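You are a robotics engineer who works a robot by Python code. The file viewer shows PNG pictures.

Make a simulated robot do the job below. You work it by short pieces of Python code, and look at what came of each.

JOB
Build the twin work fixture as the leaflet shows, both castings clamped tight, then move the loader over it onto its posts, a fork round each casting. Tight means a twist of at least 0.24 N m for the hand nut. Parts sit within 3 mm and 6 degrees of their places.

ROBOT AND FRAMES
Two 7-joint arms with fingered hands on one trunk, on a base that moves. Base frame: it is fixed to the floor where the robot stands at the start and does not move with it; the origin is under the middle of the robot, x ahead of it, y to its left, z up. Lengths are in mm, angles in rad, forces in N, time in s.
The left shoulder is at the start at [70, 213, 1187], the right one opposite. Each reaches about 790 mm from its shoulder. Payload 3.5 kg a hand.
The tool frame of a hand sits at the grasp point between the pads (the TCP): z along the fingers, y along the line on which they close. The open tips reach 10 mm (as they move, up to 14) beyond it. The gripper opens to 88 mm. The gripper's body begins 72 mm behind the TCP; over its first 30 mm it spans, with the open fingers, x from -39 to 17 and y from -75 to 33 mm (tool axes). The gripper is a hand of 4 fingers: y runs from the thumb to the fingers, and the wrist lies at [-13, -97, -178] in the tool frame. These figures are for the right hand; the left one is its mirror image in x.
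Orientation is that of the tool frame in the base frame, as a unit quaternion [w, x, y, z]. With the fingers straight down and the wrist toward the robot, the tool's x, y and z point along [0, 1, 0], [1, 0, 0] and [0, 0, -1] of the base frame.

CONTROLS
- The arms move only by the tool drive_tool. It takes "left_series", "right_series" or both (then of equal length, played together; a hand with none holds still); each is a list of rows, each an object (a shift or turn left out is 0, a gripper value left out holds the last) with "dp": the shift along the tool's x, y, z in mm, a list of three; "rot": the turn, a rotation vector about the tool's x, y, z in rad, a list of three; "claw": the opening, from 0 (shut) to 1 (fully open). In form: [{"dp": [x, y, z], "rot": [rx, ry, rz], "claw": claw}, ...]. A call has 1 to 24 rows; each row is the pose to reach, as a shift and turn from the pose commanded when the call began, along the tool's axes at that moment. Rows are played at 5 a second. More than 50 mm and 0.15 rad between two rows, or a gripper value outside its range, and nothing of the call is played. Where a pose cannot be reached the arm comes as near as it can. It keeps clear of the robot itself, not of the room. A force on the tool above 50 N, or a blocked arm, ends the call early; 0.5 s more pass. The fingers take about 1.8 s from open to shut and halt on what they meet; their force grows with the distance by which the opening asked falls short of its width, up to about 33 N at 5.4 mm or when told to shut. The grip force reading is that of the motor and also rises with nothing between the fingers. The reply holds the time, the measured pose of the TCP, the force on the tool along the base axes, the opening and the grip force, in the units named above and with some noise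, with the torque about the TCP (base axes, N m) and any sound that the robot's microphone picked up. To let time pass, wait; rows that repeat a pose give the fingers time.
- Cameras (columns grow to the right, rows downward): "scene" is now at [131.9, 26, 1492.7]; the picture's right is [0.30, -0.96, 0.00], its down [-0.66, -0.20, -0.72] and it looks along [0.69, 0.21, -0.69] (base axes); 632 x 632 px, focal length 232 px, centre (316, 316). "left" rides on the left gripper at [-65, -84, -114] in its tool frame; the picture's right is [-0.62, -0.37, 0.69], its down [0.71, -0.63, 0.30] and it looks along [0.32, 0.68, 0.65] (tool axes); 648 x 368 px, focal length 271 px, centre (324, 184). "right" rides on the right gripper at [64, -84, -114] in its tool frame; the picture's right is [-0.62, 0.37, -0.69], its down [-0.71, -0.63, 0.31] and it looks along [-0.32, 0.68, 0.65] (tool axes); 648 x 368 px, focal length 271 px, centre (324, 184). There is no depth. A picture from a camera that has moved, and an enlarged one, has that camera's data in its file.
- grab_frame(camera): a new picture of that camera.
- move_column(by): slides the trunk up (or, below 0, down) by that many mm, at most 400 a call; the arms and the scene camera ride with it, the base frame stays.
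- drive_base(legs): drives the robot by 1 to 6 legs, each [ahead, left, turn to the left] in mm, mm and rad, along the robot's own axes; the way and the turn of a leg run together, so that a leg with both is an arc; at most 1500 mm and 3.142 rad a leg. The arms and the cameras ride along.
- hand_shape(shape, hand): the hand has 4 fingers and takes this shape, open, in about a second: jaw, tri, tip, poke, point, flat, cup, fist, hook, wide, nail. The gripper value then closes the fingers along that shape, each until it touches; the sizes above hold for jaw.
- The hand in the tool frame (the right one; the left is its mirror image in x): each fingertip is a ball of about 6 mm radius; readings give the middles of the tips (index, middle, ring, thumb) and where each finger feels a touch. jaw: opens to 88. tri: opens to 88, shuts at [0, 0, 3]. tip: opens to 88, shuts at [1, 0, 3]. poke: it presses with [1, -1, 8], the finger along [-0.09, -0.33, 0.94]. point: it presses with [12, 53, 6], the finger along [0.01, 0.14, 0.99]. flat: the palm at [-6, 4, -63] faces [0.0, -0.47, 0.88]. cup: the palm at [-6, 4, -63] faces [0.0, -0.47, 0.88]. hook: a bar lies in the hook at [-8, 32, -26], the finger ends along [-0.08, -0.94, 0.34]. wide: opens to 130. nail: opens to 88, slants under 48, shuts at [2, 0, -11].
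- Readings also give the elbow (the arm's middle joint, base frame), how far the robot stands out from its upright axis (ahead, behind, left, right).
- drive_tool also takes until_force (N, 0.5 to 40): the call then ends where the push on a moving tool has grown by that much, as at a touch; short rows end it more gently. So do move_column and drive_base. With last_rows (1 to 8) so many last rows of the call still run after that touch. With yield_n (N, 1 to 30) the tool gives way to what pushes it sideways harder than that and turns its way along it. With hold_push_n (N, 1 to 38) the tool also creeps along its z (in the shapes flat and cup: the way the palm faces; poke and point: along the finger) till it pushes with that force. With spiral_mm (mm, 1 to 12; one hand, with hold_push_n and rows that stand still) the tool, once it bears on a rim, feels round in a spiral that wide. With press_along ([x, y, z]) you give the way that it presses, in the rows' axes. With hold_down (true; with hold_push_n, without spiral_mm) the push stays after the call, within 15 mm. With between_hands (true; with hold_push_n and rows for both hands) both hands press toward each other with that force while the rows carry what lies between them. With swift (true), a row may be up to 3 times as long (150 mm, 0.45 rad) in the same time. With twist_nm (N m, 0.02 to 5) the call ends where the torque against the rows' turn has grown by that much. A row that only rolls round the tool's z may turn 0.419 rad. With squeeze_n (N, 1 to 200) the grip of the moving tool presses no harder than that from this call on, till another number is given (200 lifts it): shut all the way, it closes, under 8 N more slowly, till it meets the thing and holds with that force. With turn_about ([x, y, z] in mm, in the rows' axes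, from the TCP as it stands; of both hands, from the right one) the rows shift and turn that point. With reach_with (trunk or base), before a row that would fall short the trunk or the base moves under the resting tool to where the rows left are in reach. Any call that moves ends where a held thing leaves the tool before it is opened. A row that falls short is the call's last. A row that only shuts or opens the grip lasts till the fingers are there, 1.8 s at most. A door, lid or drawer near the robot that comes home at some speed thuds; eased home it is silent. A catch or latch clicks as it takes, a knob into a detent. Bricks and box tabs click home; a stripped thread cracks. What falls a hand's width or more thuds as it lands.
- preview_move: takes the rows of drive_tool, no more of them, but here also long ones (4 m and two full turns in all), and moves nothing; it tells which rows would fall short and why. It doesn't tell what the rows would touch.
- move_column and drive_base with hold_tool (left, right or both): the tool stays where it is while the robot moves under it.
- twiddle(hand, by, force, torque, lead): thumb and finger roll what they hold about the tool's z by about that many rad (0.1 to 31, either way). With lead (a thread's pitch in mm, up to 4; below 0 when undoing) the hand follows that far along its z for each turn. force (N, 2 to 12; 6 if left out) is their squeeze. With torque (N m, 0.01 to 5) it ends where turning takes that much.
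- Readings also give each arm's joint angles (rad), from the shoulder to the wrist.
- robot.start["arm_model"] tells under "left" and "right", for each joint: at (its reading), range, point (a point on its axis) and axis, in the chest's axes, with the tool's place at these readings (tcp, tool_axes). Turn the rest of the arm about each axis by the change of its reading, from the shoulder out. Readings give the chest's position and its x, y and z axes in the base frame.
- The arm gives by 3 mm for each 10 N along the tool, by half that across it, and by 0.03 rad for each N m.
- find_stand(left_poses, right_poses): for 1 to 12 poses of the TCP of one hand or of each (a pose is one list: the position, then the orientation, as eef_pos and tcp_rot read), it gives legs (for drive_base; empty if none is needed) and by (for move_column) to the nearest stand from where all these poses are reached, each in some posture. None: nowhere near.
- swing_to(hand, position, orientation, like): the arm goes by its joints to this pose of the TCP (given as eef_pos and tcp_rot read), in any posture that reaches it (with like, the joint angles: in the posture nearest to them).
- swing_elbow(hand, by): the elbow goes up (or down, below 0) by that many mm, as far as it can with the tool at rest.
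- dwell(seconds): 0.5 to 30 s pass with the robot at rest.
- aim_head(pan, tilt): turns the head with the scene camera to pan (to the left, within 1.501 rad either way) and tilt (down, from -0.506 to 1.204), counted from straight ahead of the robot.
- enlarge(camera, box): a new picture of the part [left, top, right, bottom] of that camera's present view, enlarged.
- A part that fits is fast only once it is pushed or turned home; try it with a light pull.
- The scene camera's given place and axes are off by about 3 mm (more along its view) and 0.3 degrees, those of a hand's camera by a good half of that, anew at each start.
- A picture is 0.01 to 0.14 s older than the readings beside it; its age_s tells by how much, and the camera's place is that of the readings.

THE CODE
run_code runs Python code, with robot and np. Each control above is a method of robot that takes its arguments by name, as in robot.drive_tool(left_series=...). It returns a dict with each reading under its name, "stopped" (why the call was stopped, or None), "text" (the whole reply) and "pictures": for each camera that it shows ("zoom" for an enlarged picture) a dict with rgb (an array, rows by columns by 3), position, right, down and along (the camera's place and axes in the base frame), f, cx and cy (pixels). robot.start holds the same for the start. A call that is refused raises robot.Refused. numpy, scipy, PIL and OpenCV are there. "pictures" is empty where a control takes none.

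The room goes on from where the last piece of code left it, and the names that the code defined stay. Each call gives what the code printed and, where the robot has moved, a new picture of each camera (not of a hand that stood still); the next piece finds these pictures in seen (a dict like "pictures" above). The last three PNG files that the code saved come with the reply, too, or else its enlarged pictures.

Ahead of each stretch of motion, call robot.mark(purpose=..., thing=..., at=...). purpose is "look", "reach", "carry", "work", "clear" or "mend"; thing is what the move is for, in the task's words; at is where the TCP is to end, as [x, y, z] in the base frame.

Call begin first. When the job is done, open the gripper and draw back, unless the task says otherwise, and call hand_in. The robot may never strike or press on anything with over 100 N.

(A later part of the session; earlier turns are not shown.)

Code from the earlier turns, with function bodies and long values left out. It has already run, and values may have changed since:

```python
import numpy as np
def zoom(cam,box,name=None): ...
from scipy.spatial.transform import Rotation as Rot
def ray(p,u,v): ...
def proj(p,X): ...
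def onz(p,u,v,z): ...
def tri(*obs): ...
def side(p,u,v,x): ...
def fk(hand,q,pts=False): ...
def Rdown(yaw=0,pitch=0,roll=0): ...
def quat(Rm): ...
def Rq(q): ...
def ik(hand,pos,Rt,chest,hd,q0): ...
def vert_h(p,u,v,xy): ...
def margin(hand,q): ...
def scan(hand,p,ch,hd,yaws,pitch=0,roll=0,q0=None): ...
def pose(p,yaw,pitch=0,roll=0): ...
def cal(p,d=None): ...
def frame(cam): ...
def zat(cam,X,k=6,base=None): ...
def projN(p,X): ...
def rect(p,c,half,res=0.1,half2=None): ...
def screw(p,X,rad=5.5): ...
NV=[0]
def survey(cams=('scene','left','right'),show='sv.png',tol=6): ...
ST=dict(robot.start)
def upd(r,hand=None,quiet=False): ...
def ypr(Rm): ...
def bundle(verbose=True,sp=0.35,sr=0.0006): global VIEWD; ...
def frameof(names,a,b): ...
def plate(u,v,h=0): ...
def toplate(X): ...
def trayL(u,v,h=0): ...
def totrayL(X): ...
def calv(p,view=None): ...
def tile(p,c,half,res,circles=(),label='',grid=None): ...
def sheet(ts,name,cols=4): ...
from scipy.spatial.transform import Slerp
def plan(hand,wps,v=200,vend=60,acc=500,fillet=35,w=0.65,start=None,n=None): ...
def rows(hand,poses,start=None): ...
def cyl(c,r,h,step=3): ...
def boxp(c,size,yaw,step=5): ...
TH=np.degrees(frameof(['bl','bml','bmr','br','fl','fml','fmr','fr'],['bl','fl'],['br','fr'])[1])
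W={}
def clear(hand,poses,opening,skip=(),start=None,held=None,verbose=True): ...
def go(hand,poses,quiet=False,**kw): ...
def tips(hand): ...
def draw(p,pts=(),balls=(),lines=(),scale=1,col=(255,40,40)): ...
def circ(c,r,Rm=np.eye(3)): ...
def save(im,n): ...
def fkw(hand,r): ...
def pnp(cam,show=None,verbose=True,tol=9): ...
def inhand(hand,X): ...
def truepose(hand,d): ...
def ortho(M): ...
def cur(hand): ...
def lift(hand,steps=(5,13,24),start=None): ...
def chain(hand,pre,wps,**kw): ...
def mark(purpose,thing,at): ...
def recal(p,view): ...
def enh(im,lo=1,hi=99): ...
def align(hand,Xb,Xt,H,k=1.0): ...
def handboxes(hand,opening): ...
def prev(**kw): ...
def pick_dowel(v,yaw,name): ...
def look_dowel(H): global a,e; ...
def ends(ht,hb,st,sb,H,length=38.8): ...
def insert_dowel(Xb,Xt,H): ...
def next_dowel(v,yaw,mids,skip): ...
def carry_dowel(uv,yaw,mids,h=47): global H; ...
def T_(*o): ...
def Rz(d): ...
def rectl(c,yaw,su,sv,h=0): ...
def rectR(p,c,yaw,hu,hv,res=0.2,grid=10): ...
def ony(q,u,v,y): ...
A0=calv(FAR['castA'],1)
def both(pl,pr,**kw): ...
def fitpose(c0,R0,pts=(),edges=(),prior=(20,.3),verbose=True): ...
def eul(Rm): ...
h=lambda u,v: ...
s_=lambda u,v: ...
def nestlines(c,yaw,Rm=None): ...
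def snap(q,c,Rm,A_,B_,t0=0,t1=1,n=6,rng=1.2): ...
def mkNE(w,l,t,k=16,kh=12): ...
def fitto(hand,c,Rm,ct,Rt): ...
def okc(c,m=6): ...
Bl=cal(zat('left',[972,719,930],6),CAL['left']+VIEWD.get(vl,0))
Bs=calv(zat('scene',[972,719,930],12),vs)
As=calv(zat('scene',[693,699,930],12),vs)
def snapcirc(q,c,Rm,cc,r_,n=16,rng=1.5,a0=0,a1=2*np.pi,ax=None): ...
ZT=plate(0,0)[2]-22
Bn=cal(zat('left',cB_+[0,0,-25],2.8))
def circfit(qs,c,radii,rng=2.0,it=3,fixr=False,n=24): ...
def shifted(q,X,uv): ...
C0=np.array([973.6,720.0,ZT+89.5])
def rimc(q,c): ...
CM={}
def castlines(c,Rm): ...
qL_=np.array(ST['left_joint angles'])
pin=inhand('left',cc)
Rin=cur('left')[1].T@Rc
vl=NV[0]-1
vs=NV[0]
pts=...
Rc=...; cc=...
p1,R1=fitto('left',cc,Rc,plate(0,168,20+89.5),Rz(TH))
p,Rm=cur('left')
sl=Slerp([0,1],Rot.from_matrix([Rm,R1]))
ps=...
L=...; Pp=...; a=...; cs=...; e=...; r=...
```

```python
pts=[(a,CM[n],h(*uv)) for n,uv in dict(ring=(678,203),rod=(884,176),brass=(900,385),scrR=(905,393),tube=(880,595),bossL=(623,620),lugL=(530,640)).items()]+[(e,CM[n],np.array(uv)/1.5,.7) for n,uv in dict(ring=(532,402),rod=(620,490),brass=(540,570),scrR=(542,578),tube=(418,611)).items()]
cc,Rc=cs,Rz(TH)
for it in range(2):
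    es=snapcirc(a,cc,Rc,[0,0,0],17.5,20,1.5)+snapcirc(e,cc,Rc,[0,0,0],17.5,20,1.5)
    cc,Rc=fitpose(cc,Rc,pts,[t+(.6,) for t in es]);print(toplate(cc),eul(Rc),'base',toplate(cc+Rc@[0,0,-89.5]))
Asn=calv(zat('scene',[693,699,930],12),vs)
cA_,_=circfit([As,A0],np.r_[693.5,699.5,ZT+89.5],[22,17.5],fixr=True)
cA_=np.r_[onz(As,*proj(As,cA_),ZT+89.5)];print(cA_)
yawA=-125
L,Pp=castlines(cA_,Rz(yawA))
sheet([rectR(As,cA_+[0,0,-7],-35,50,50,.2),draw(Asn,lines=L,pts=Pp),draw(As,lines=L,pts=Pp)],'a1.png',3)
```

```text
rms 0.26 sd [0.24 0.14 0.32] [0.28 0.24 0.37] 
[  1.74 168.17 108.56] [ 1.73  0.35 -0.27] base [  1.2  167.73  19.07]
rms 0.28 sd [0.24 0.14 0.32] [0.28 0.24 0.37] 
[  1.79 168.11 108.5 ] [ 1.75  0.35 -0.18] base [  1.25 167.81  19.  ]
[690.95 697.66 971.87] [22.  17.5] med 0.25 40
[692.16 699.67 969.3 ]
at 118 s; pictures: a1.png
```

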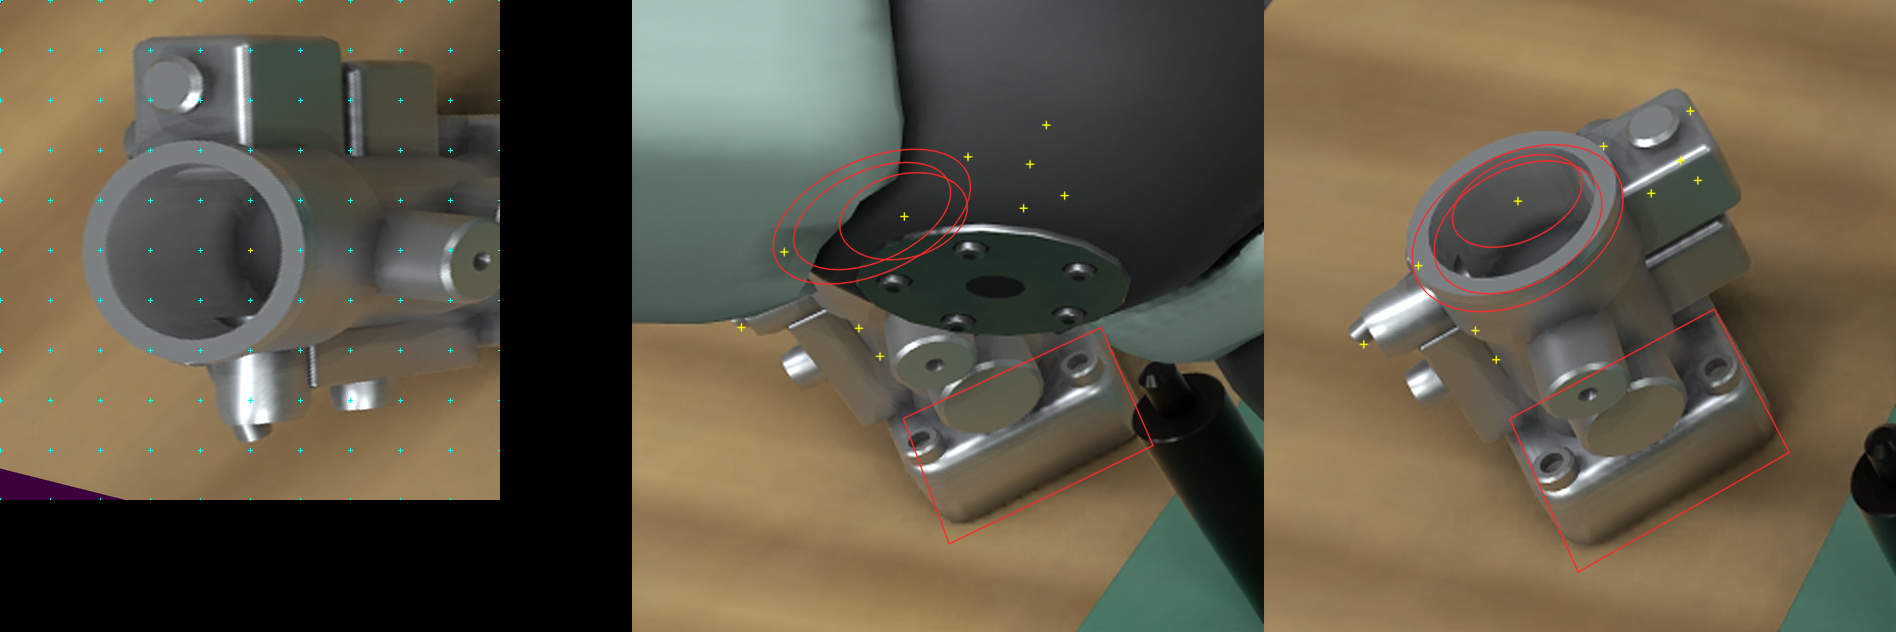

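```python
cA_=onz(As,1515-1264,213,ZT+88.7);print(cA_)
cA_,_=circfit([As],cA_,[22,17.5],rng=1.2,fixr=True);cA_=onz(As,*proj(As,cA_),ZT+88.7);print(cA_)
yawA=-122.5
X=T_((As,1587-1264,395),(Asn,934-632,365));print('boss end',Rz(-yawA)@(X-cA_))
o,d=ray(As,1587-1264,395);n_=Rz(yawA)[:,1];t=((cA_-o)@n_)/(d@n_);print(Rz(-yawA)@(o+t*d-cA_))
for uv in[(1553-1264,465),(1718-1264,370)]: print('screw',Rz(-yawA)@(onz(As,*uv,cA_[2]-61.2)-cA_))
print('btn',Rz(-yawA)@(onz(As,1651-1264,123,cA_[2]-4.6)-cA_))
p,Rm=cur('left')
for roll in (0,-12,-22):
    RA=Rdown(yawA+180,0,roll);RR=Rdown(TH,0,roll)
    print(roll,end=' ');prev(left=[(p+[0,0,70],Rm,None),(cA_+[0,0,110],RA,None),(cA_+[0,0,-4],RA,None),(cA_+[0,0,170],RA,None),(plate(0,100,220),Rdown(20,0,roll),None),(plate(0,-168,140),RR,None),(plate(0,-168,103),RR,None)])
```

```text
[695.2  703.32 968.5 ]
[696.28 705.62 966.71] [22.  17.5] med 0.03 48
[695.43 704.2  968.5 ]
[671.24 676.22 943.76] [0.12, 0.12]
boss end [ 36.59  -5.37 -24.74]
[165.66   0.   134.14]
screw [ 20.08 -19.62 -61.2 ]
screw [ 20.52  19.63 -61.2 ]
btn [-7.95 33.25 -4.6 ]
0 preview: left hand would fall short: row 5, 6, 7 (row 5: the arm would meet the robot's body; short by 133.0 mm and 0.192 rad; another posture of the arm reaches the last pose; with reach_with the robot looks for a place from which the rows are in reach)
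-12 preview: left hand would fall short: row 5, 6, 7 (row 5: the arm would meet the robot's body; short by 94.0 mm and 0.14 rad; another posture of the arm reaches the last pose; with reach_with the robot looks for a place from which the rows are in reach)
-22 preview: left hand would fall short: row 5, 6, 7 (row 5: the arm would meet the robot's body; short by 46.0 mm and 0.07 rad; another posture of the arm reaches the last pose; with reach_with the robot looks for a place from which the rows are in reach)
at 118 s; pictures: scene
```

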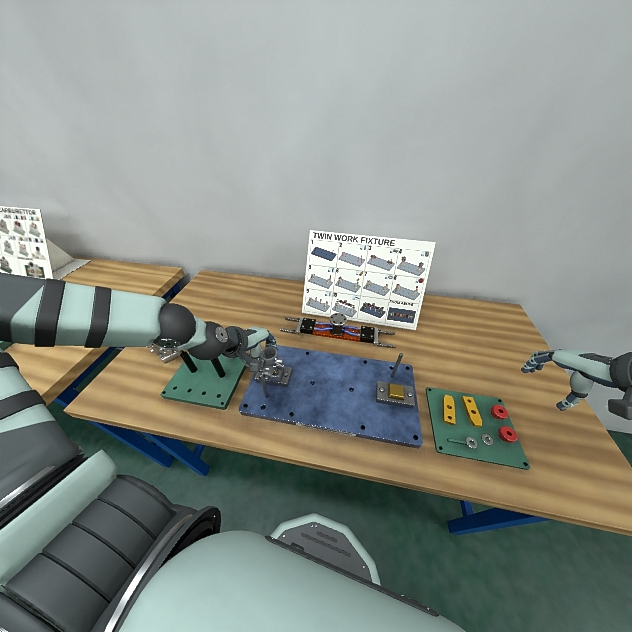

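```python
yawA=-122
RA=Rdown(yawA+90+3);RR=Rdown(TH-90+3)
prev(left=[(p+[0,0,70],Rm,None),(cA_+[0,0,110],RA,None),(cA_+[0,0,-4],RA,None),(cA_+[0,0,150],RA,None),(plate(20,200,215),Rdown(-55),None),(plate(0,0,190),Rdown(-75),None),(plate(0,-178,140),RR,None),(plate(0,-178,103),RR,None)])
sheet([draw(As,scale=2)[150:1150,100:1100]],'a1.png',1)
```

```text
preview: every row is in reach
at 118 s; pictures: scene, a1.png
```

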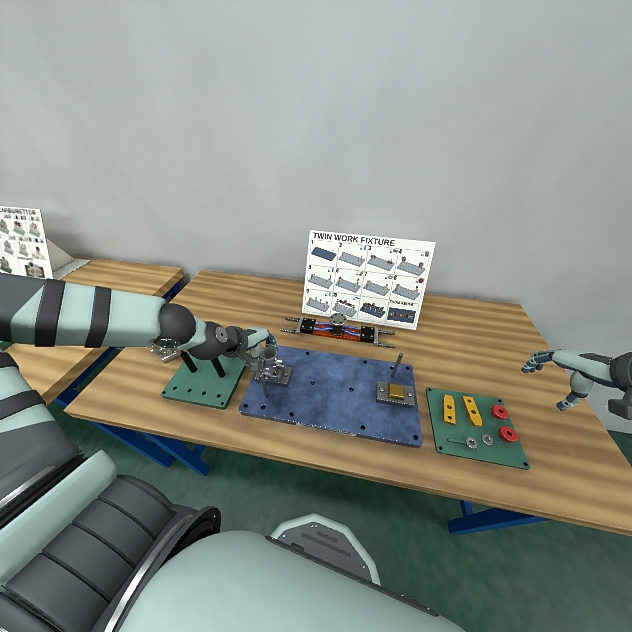

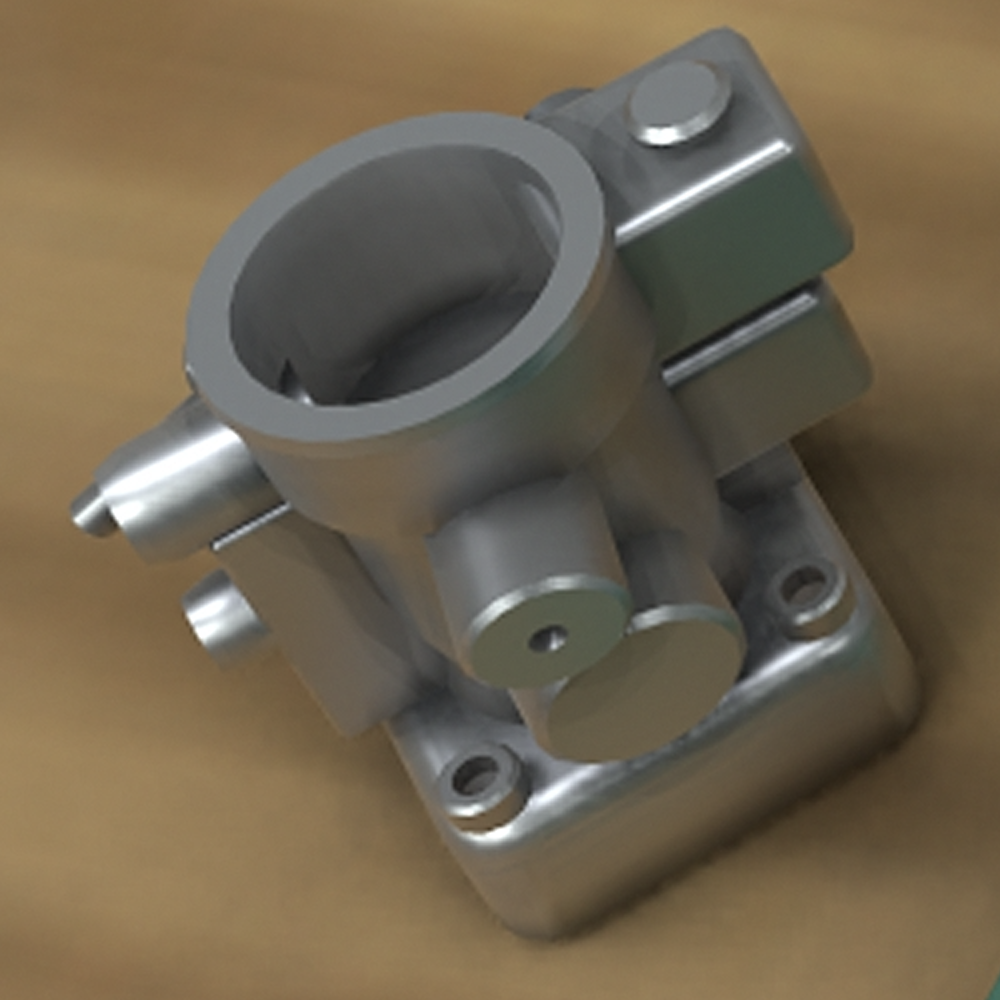

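```python
def castW(c,yaw):
    b=np.r_[c[:2],c[2]-88.7];R_=Rz(yaw)
    return np.vstack([cyl(b+[0,0,25],22,63.7),boxp(b,(51,51,27),yaw),boxp(b+R_@[-3.7,30,38],(23,26,48),yaw),boxp(b+R_@[-30,0,33],(30,29,29),yaw),boxp(b+R_@[28,-3,30],(18,24,44),yaw),boxp(b+R_@[-5,-30,28],(28,20,48),yaw)])
p,Rm=cur('left');p2,R2=fitto('left',cc,Rc,np.r_[plate(0.6,168)[:2],cc[2]],Rz(-1.5)@Rc)
W['castL']=castW(plate(0,168,108.7),TH);W['castA']=castW(cA_,yawA)
GA=cA_+Rz(yawA)@[-2,10.5,-5]
pre=[(p2,R2,None),(p2,R2,0.7),(p2+[0,0,10],R2,0.7),(p2+[0,0,30],R2,0.7)]
ps=chain('left',pre,[(p2+[0,0,60],R2),(np.array([700,540,1075]),Rdown(-18),0.96),(GA+[0,-10,85],RA),(GA+[0,0,30],RA)],fillet=40,v=215)
c_=clear('left',ps,75,skip=['castL']);print(len(ps))
if okc(c_,0) and prev(left=ps):
    mark('reach','casting',GA);r=go('left',ps);print(cur('left')[0]-GA)
    An=cal(zat('left',cA_+[0,0,-25],2.4));e=cal(zat('scene',cs+[0,0,-50],8))
    L,Pp=castlines(cA_,Rz(yawA));save(draw(An,lines=L[:2]+L[3:],pts=Pp,scale=2),'a1.png')
    L,Pp=castlines(plate(0,168,108.7),Rz(TH));save(draw(e,lines=L+nestlines(plate(0,168,20),TH)[:4],pts=Pp,scale=1.5),'a2.png')
```

```text
clearance (mm,row,box) {'studL': (2.4, 1, 0), 'castA': (16.0, 17, 0)}
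17
preview: every row is in reach
left pos [704.4 701.7 992.6] ypr [-28.92   0.1   -0.06] F [-1.0, 0.2, -0.3] M [-0.01, 0.02, -0.05] w 81.6 gf 0.2
{"left joints allow a turn about the tool's z of": [0.524, -2.793]}
[-0.39  0.61 28.11]
at 123 s; pictures: scene, left, a1.png, a2.png
```

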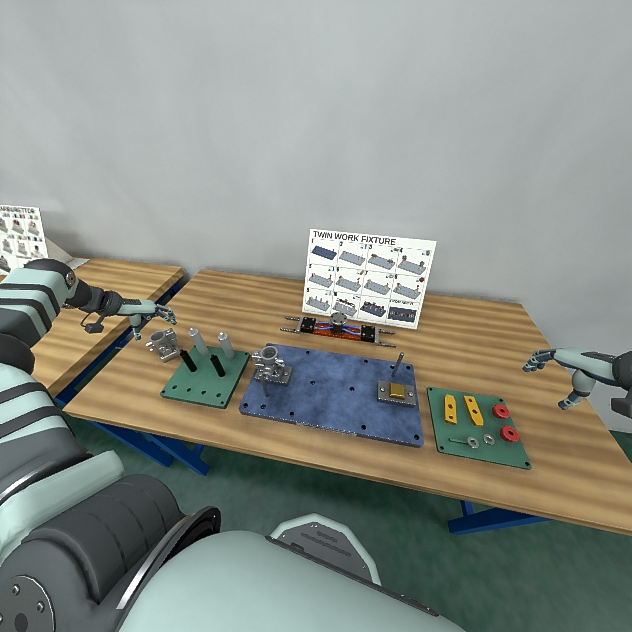

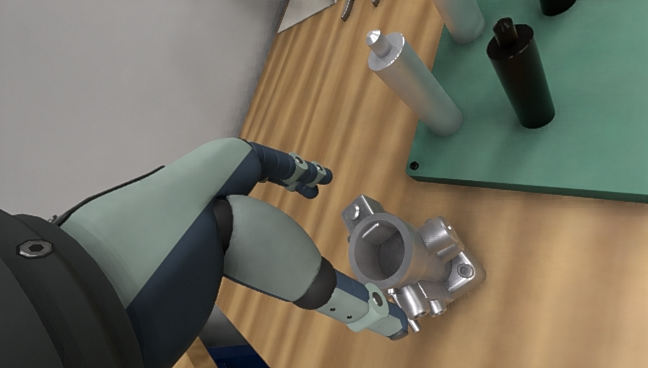

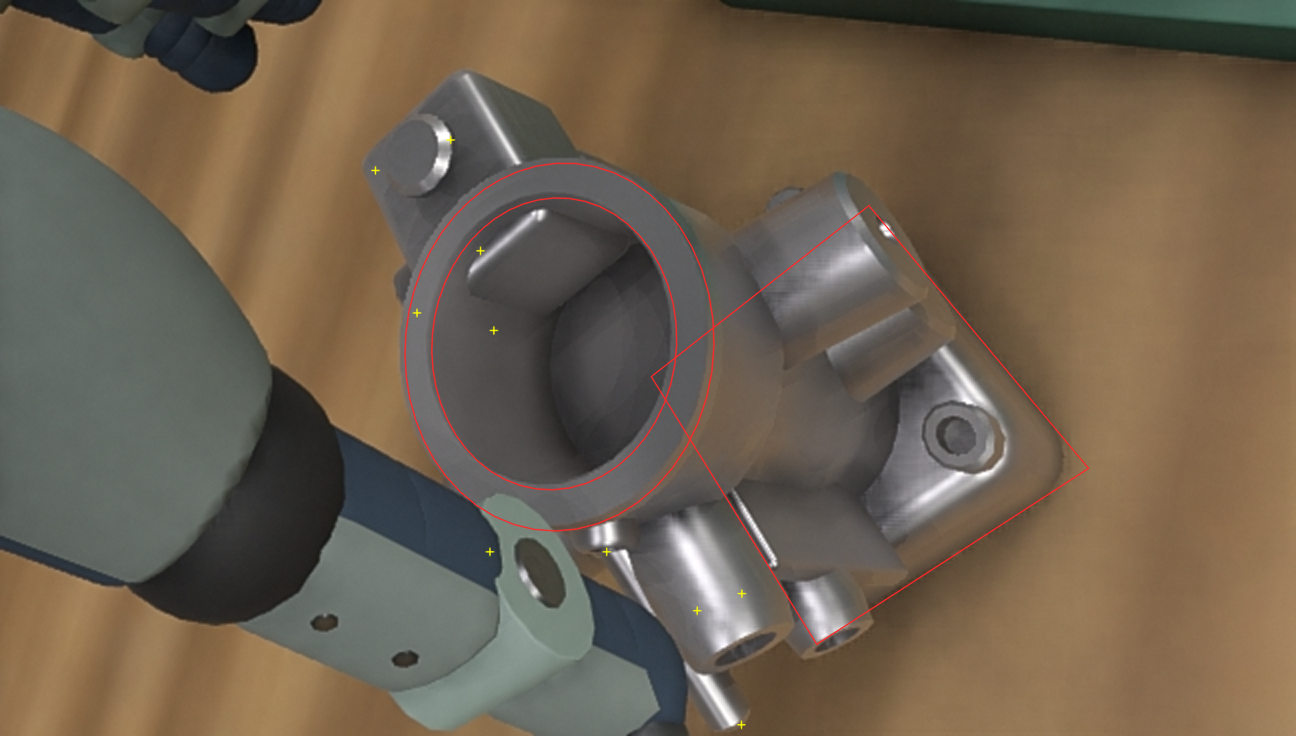

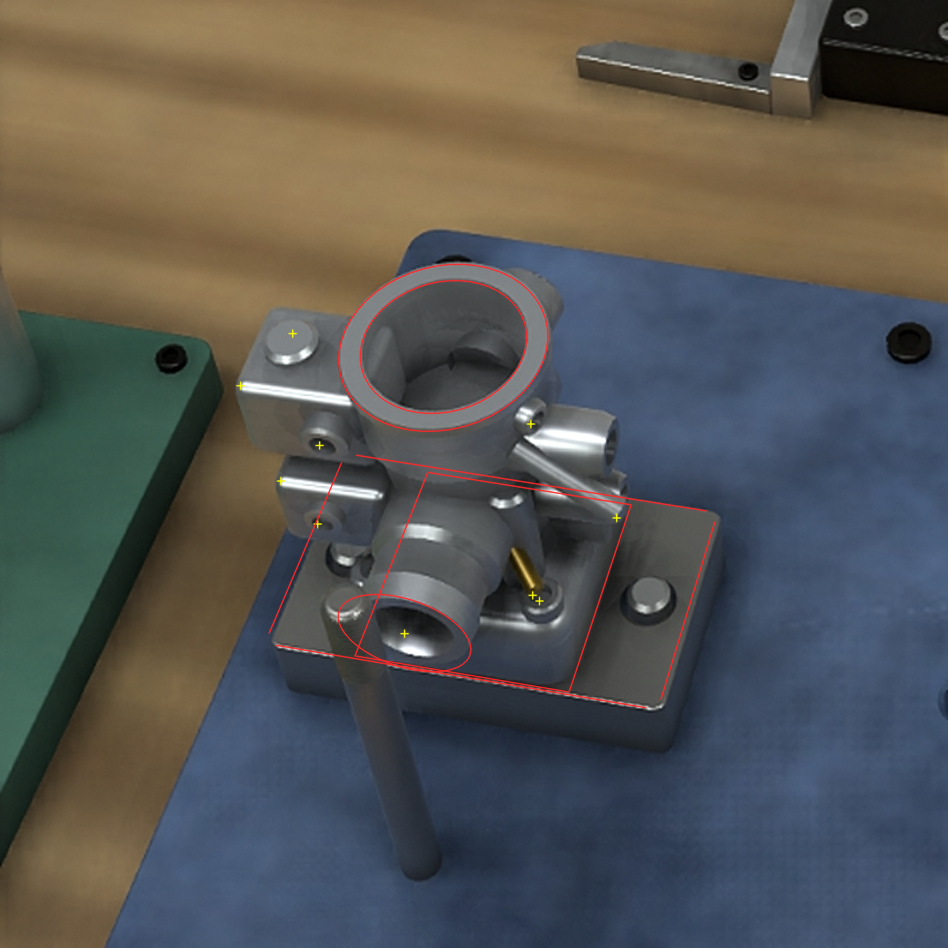

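```python
An_=shifted(An,cA_,rimc(An,cA_));print(cA_)
def tomodel(q,c,yaw):
    q=dict(q);R_=Rz(-yaw);q['position']=R_@(q['position']-c)
    for k in('right','down','along'): q[k]=R_@q[k]
    return q
C0b=np.r_[C0[:2],ZT+88.7]
mAn=tomodel(An_,cA_,yawA);mAs=tomodel(shifted(As,cA_,rimc(As,cA_)),cA_,yawA);mBl=tomodel(shifted(Bl,C0b,rimc(Bl,C0b)),C0b,20);mBn=tomodel(shifted(Bn,C0b,rimc(Bn,C0b)),C0b,20);mBs=tomodel(shifted(Bs,C0b,rimc(Bs,C0b)),C0b,20)
for n,o in {'btn':[(mAn,412,155),(mAs,774,246),(mBl,283,503),(mBs,338,458)],'boss':[(mAn,888,232),(mAs,646,790)],'scrP':[(mAn,957,436),(mAs,578,930)],'pipe':[(mAn,746,648),(mBn,890,198),(mBs,834,556)],'pipeL':[(mAn,834,640),(mBn,958,232)],
 'rod2':[(mAn,733,722),(mAs,185,665),(mBl,878,108),(mBn,1017,265)],'lugP':[(mAn,467,78),(mAs,888,296)],'blk':[(mAn,773,563),(mAs,315,697)],'ring2':[(mAn,603,548),(mBl,645,155),(mBn,758,296)]}.items():
    X,er=tri(*[(q,u/2,v/2) for q,u,v in o]);CM[n]=X;print(n,X,er)
save(rectR(An_,cA_+[0,0,-3],yawA+90,55,45,.12),'a1.png')
```

```text
rim [696.45 703.92   1.01] 0.05699755510889837
[695.43 704.2  968.5 ]
rim [695.43 704.2    1.  ] 0.03393513849302465
rim [974.63 719.98   1.  ] 0.03717658448598726
rim [972.9  721.     1.01] 0.03442498154353224
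rim [973.48 719.92   1.  ] 0.05374937813639136
btn [-3.87 33.23 -0.56] [0.11, 0.11, 0.47, 0.52]
boss [ 35.76  -5.93 -25.89] [0.12, 0.12]
scrP [ 19.25 -19.86 -62.05] [0.02, 0.02]
pipe [ -6.24 -36.19 -20.68] [0.06, 0.53, 0.47]
pipeL [ -4.34 -36.3  -41.48] [0.01, 0.01]
rod2 [-16.65 -39.89 -29.14] [0.32, 0.46, 0.23, 0.39]
lugP [ 7.19 40.44 -5.51] [0.19, 0.19]
blk [  0.62 -29.43 -24.75] [0.08, 0.08]
ring2 [-10.4  -21.9   -8.59] [0.14, 0.3, 0.41]
at 123 s; pictures: a1.png
```

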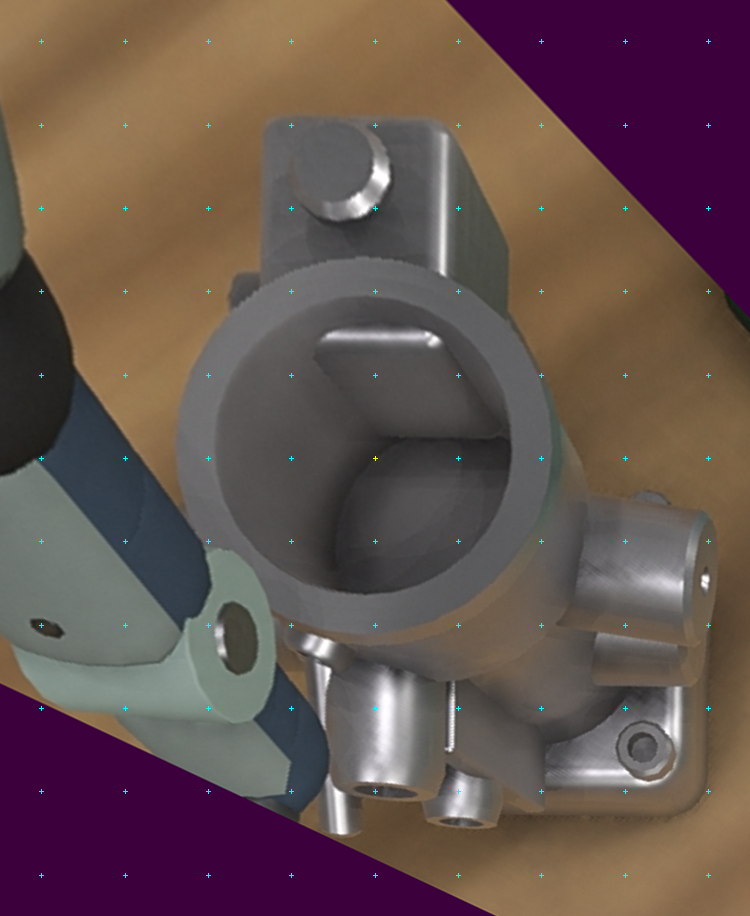

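```python
cAn=np.array([696.3,704.0,968.8]);RA=Rdown(yawA+90+3.9,-2);GA=cAn+Rz(yawA)@[-0.6,10,-7.0]
ps=plan('left',[(GA+[0,0,12],RA),(GA,RA)],v=90,fillet=5)+[(GA,RA,0.0)]
r=go('left',ps,squeeze_n=16);print(r['left_fingertips'],cur('left')[0]-GA)
a=cal(zat('left',cA_+[0,0,-25],2.3));e=cal(zat('scene',cA_+[0,0,-30],12))
L,Pp=castlines(cA_,Rz(yawA));sheet([draw(a,lines=L[:2]),draw(e,lines=L[:2],scale=.6)],'a1.png',2)
```

```text
left pos [704.3 700.2 963.7] ypr [-27.84  -2.06  -0.09] F [0.9, -0.3, 0.4] M [-0.01, 0.04, -0.03] w 68.5 gf 5.5
{'left_touch': [None, [8.2, 33.6, 3.2], None, [1.2, -35.8, 5.7]], "left joints allow a turn about the tool's z of": [0.524, -2.793]}
[[-8.0, 45.3, 3.8], [8.0, 38.3, 3.1], [21.2, -5.9, -46.4], [-0.1, -37.2, 3.4]] [-0.3  -0.71  0.36]
at 125 s; pictures: scene, left, a1.png
```

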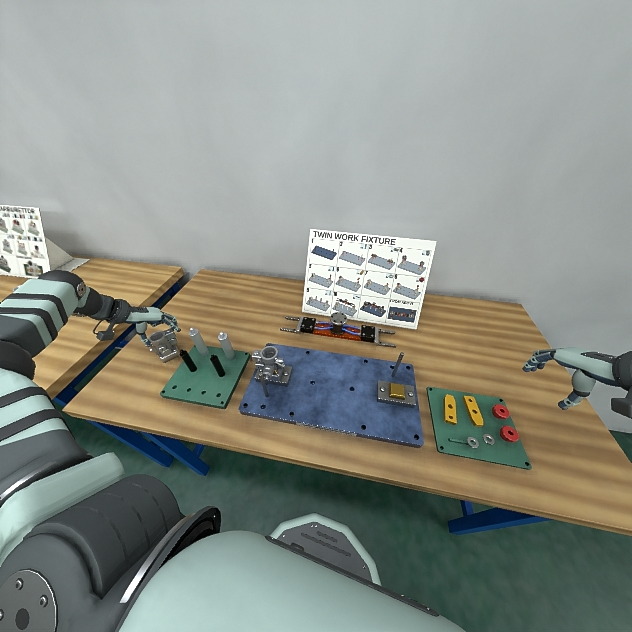

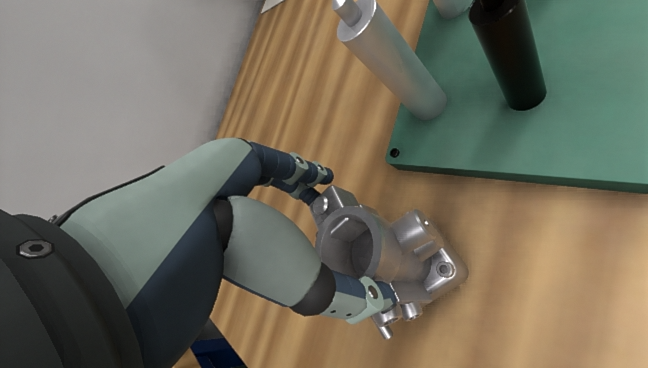

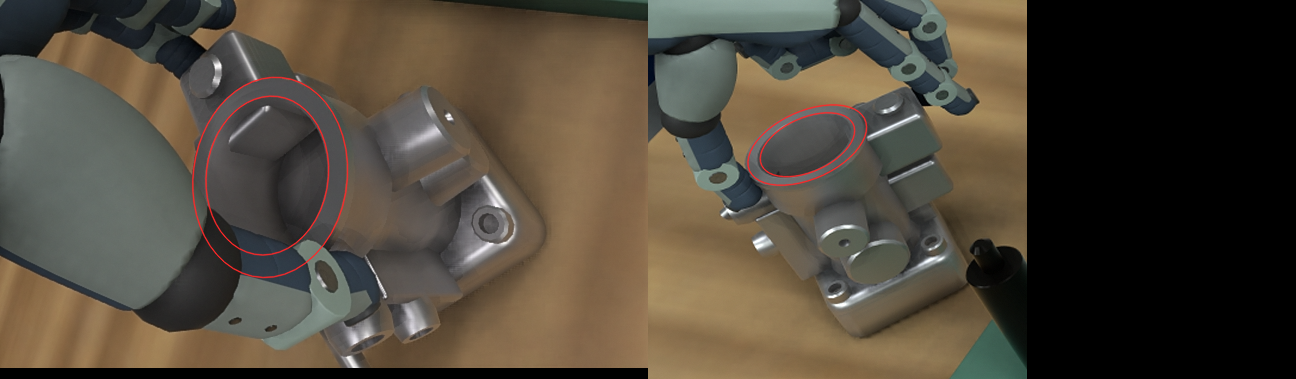

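```python
r=upd(robot.dwell(seconds=0.6),'left');print(r['left_fingertips'])
a=cal(zat('left',cA_+[0,0,-10],2.6));e=cal(zat('scene',cA_+[0,0,-10],12))
sheet([draw(a,scale=1.6),draw(e,scale=.95)],'a1.png',2)
```

```text
left pos [703.7 699.8 964.6] ypr [-27.9   -2.32  -0.08] F [-1.8, 0.0, 1.2] M [0.09, 0.18, 0.03] w 64.1 gf 15.3
{'left_mean force': [-0.48, 0.36, 1.09], 'left_touch': [[-6.9, 33.5, -0.5], [6.5, 34.3, 3.4], None, [0.4, -31.9, 3.8]], 'right_mean force': [0.03, -0.52, 0.03]}
[[-7.1, 38.7, 4.8], [6.9, 37.8, 2.8], [21.3, -6.8, -50.5], [-1.4, -34.3, 3.1]]
at 126 s; pictures: scene, left
```

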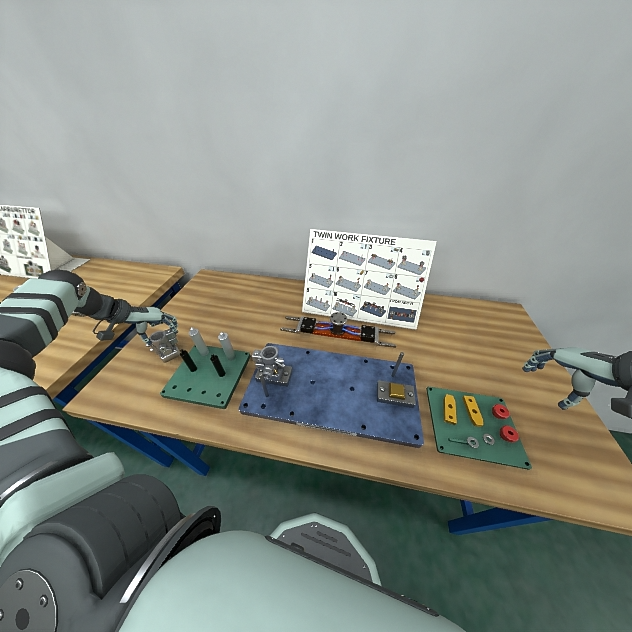

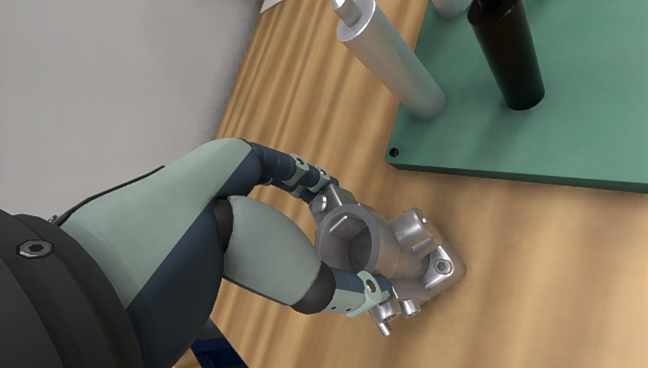

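```python
p,Rm=cur('left');W.pop('castA',None)
pin=inhand('left',cAn);Rin=Rm.T@Rz(yawA)
RT=Rz(TH+180);X,RX=fitto('left',cAn,Rz(yawA),plate(-3,-168,108.7+27),RT);print(toplate(X),ypr(RX))
ps=chain('left',lift('left',(5,18)),[(p+[0,0,155],Rm),(plate(5,200,222),Rdown(-55,-2)),(plate(-8,-110,195),Rdown(-76,-2)),(X+[-2,3,20],RX),(X,RX)],fillet=60,v=245,acc=700)
held=([-37,-50,-8],[45,33,83])
c_=clear('left',ps,64,held=held);print(len(ps))
if okc(c_) and len(ps)<25 and prev(left=ps):
    mark('carry','casting',X-[0,0,27]);r=go('left',ps);print(r['left_fingertips'],toplate(cur('left')[0]))
    survey(cams=('left','scene'));vl=NV[0]-1;vs=NV[0];bundle()
    p,Rm=cur('left');cc=p+Rm@pin;Rc=Rm@Rin
    a=calv(zat('left',cc+[0,0,-35],2.2),vl);e=calv(zat('scene',cc+[0,0,-55],7),vs)
    L,Pp=castlines(cc,Rc);L=L[:2]+L[3:]+nestlines(plate(0,-168,20),TH)[:4];Pp=[cc+Rc@CM[k] for k in('btn','boss','scrP','pipe','pipeL','rod2','lugP','blk')]
    save(draw(a,lines=L,pts=Pp,scale=2),'a1.png');save(draw(e,lines=L,pts=Pp,scale=2),'a2.png')
```

```text
[  -2.88 -175.56  129.5 ] [-79.02  -2.24  -0.  ]
clearance (mm,row,box) {'studR': (16.1, 22, 5), 'castL': (22.3, 15, 5)}
22
preview: every row is in reach
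left pos [ 745.3    2.8 1031.6] ypr [-78.98  -2.29   0.11] F [0.6, 0.2, -1.8] M [0.02, -0.03, 0.02] w 59.8 gf 15.9
{'left_touch': [[-5.7, 34.0, 5.1], [6.7, 35.4, 2.7], None, [0.7, -28.9, 3.0]], "left joints allow a turn about the tool's z of": [1.396, -1.571]}
[[-7.1, 38.7, 4.8], [6.9, 37.8, 2.8], [21.8, -4.6, -55.3], [0.4, -33.4, 3.2]] [  -5.22 -174.69  128.25]
scene [-2.09  1.55 -1.37] [-0.11  0.04 -0.15] +- [0.45 0.94 0.77]
left [-3.67  0.57  1.02] [-0.01  0.04 -0.05] +- [0.8  0.45 0.77]
right [-2.33 -0.52 -2.77] [-0.09  0.01 -0.16] +- [0.75 0.59 0.82]
z [902.72 898.52 888.95] [1.15 1.15 1.17] rms px 0.19025608430375093 rms mm 0.047827810265508926
worst [(11, 'Lbl', [0.23, 0.0]), (78, 'fmr', [-0.22, -0.03]), (30, 'Rbr', [-0.16, 0.02]), (2, 'bml', [-0.14, -0.04])]
views [[ 0.55 -0.29 -0.24  0.26  0.45 -0.03]
 [ 0.07  0.03 -0.07 -0.13  0.03  0.02]
 [-0.7   0.4   0.29 -0.33 -0.53  0.04]
 [-0.02  0.01  0.02  0.01  0.06 -0.03]
 [ 0.31 -0.28 -0.07  0.18  0.39  0.  ]
 [ 0.    0.   -0.08  0.07  0.02  0.02]]
at 131 s; pictures: scene, left, sv.png, a1.png, a2.png
```

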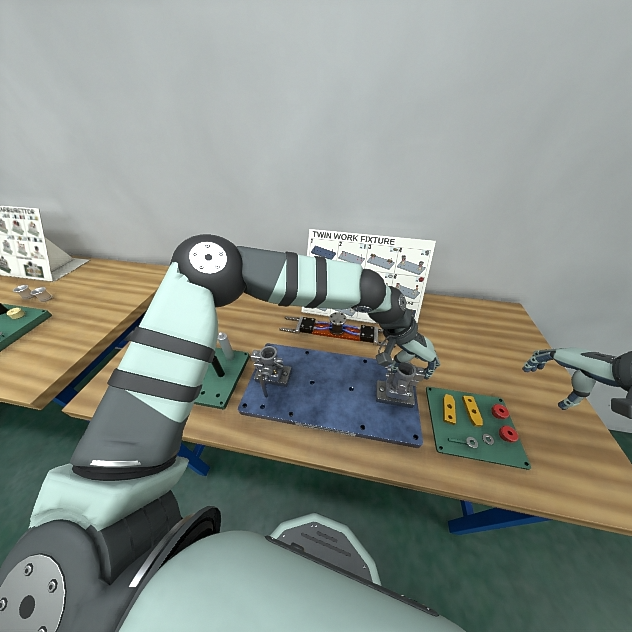

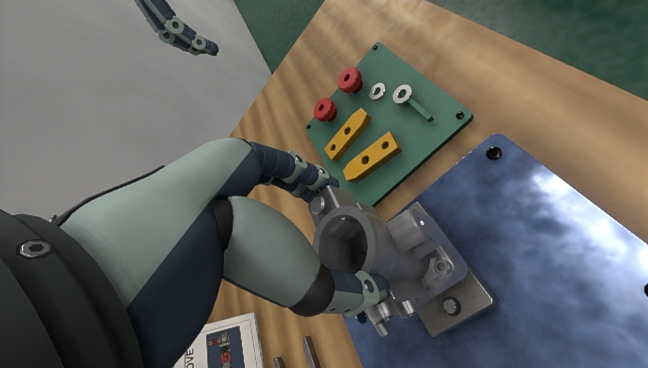

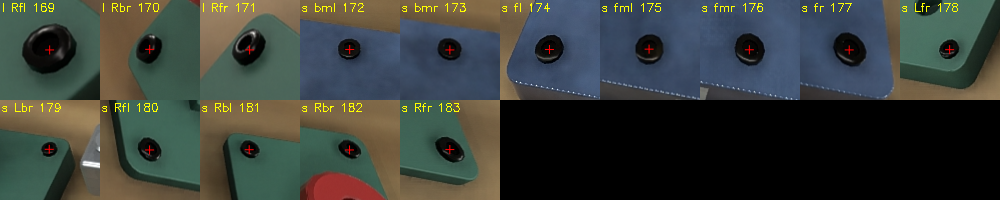

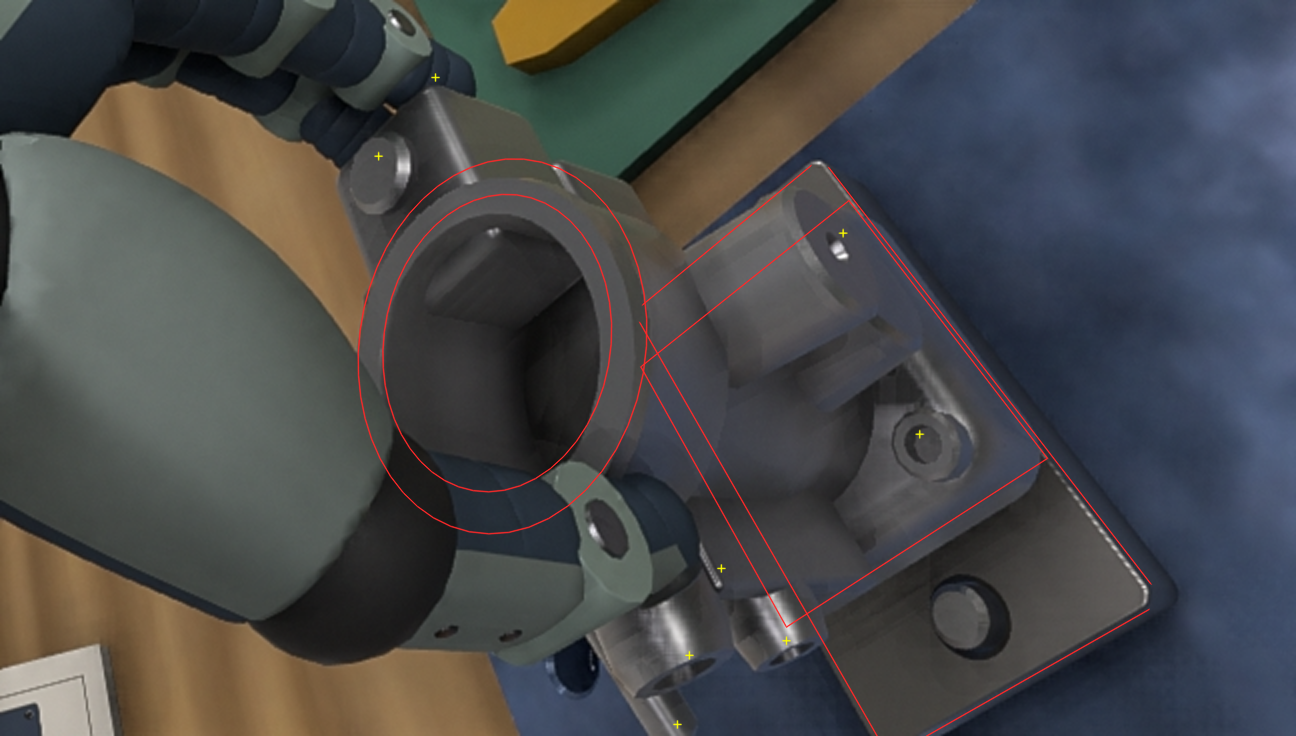

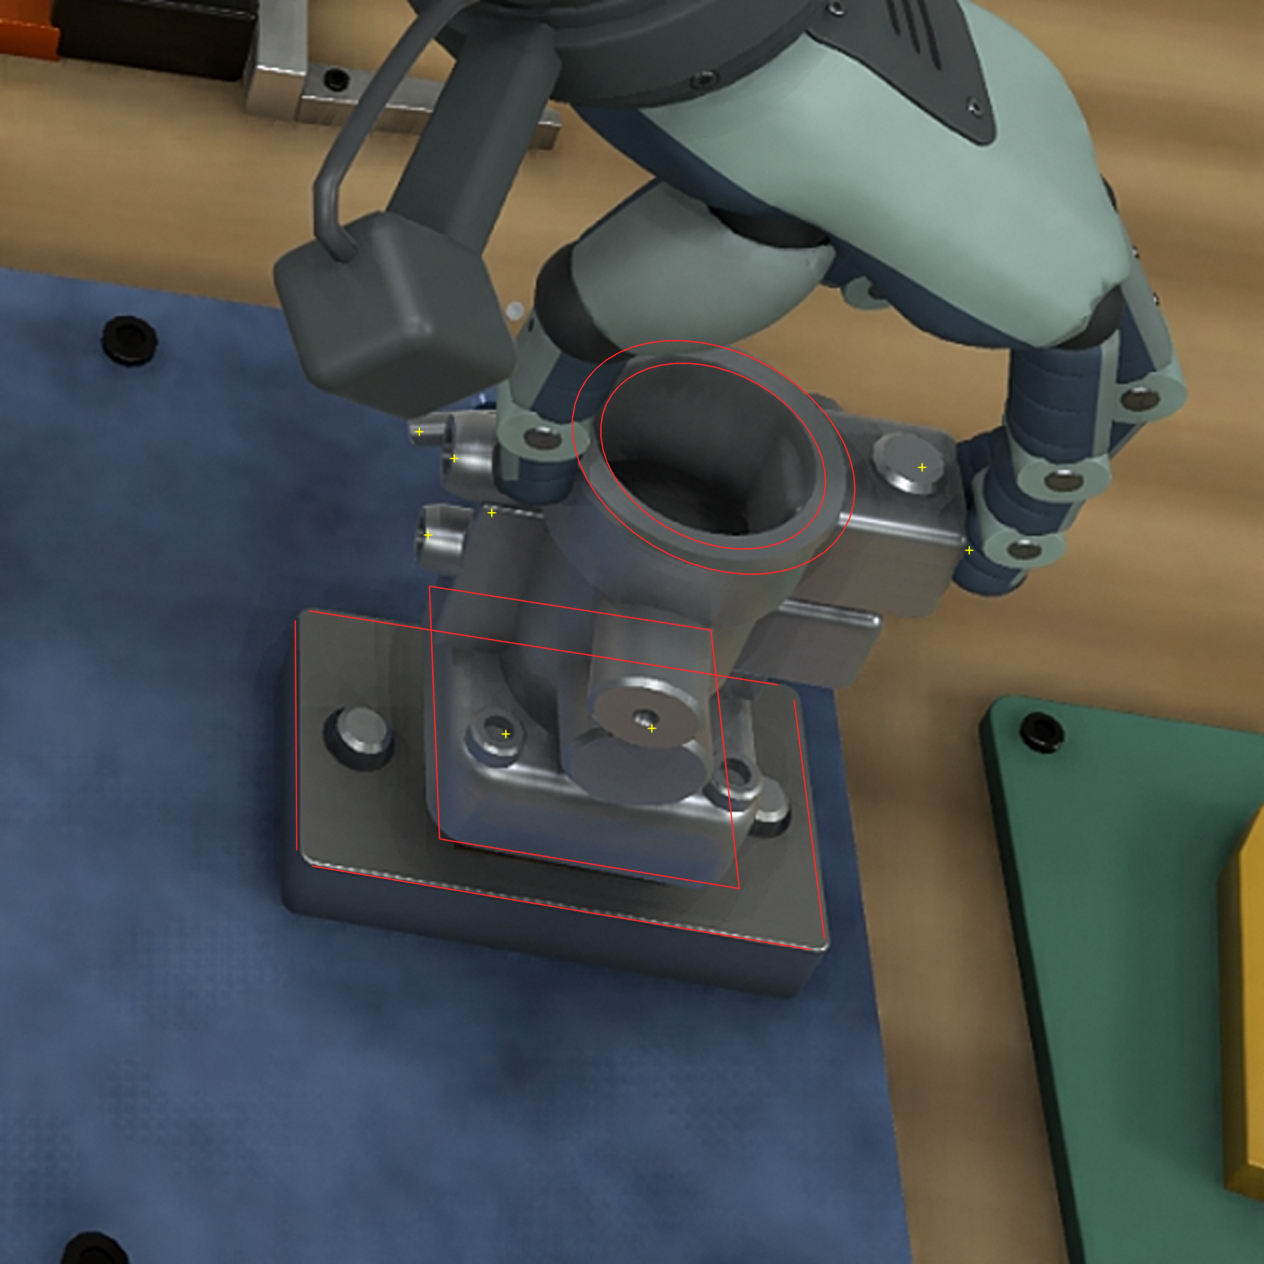

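```python
CM['scrQ']=np.array([19.6,19.6,-62])
pts=[(a,CM[n],h(*uv)) for n,uv in dict(btn=(373,175),boss=(840,248),scrP=(922,442),pipe=(682,675),pipeL=(788,654),lugP=(430,92),blk=(718,584)).items()]+[(e,CM[n],h(*uv),.8) for n,uv in dict(btn=(908,460),boss=(646,718),scrP=(497,731),scrQ=(736,776),lugP=(960,539),blk=(486,508)).items()]
cc,Rc=fitpose(cc,Rc,pts,[])
for it in range(2):
    es=snapcirc(a,cc,Rc,[0,0,0],17.5,20,1.2)+snapcirc(e,cc,Rc,[0,0,0],17.5,20,1.2)
    cc,Rc=fitpose(cc,Rc,pts,[t+(.6,) for t in es]);print(toplate(cc),eul(Rc@Rz(180)),'base',toplate(cc+Rc@[0,0,-88.7]))
p1,R1=fitto('left',cc,Rc,plate(0,-168,108.7),Rz(TH+180));print(toplate(p1),ypr(R1))
p,Rm=cur('left');sl=Slerp([0,1],Rot.from_matrix([Rm,R1]))
ps=[(p+(p1+[0,0,20]-p)*t,sl([t])[0].as_matrix(),None) for t in (.6,1)]+[(p1+[0,0,h_],R1,None) for h_ in (16,13,10,6,2,-1,-4)]
if np.abs(eul(Rc@Rz(180))).max()<6 and prev(left=ps):
    mark('work','casting',p1);r=go('left',ps,until_force=7);print(cur('left')[0]-p1,r['left_fingertips'])
    cs=plate(0,-168,108.7);L,Pp=castlines(cs,Rz(TH+180));L=L[:2]+L[3:]+nestlines(plate(0,-168,20),TH)[:4];Pp=[cs+Rz(TH+180)@CM[k] for k in('btn','boss','scrP','scrQ','pipe','pipeL','rod2','lugP','blk')]
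    a=cal(zat('left',cs+[0,0,-40],2.2));e=calv(zat('scene',cs+[0,0,-55],8),vs)
    sheet([draw(a,lines=L,pts=Pp,scale=1.5),draw(e,lines=L,pts=Pp,scale=1.2)],'a1.png',2)
```

```text
rms 0.26 sd [0.26 0.18 0.33] [0.26 0.4  0.25] res [ 0.3 -0.3 -0.4 -0.   0.3  0.1  0.5 -0.4 -0.  -0.1  0.1  0.1  0.   0.   0.5 -0.3 -0.3 -0.2  0.2  0.   0.1 -0.5 -0.1  0.1 -0.3 -0.4]
rms 0.2 sd [0.18 0.12 0.27] [0.18 0.23 0.22] 
[  -2.96 -166.07  133.54] [-0.26  2.25  0.17] base [  -6.44 -165.78   44.91]
rms 0.21 sd [0.18 0.12 0.26] [0.18 0.23 0.22] 
[  -2.97 -166.09  133.55] [-0.23  2.24  0.23] base [  -6.44 -165.73   44.92]
[  -2.18 -176.47  103.36] [-78.69  -1.81   2.26]
preview: every row is in reach
left pos [ 751.2   -1.1 1006.4] ypr [-78.94  -1.83   2.48] F [1.7, 0.0, 1.8] M [0.09, 0.03, 0.01] w 62.2 gf 16.0
{'left_touch': [[-6.7, 33.1, 3.3], [7.5, 35.2, 3.3], None, [0.7, -29.9, 4.8]], "left joints allow a turn about the tool's z of": [1.396, -1.571]}
[ 1.2  -1.85  0.26] [[-6.8, 36.7, 4.8], [6.9, 37.8, 2.8], [21.8, -4.6, -55.3], [0.4, -33.4, 3.2]]
at 133 s; pictures: scene, left, a1.png
```

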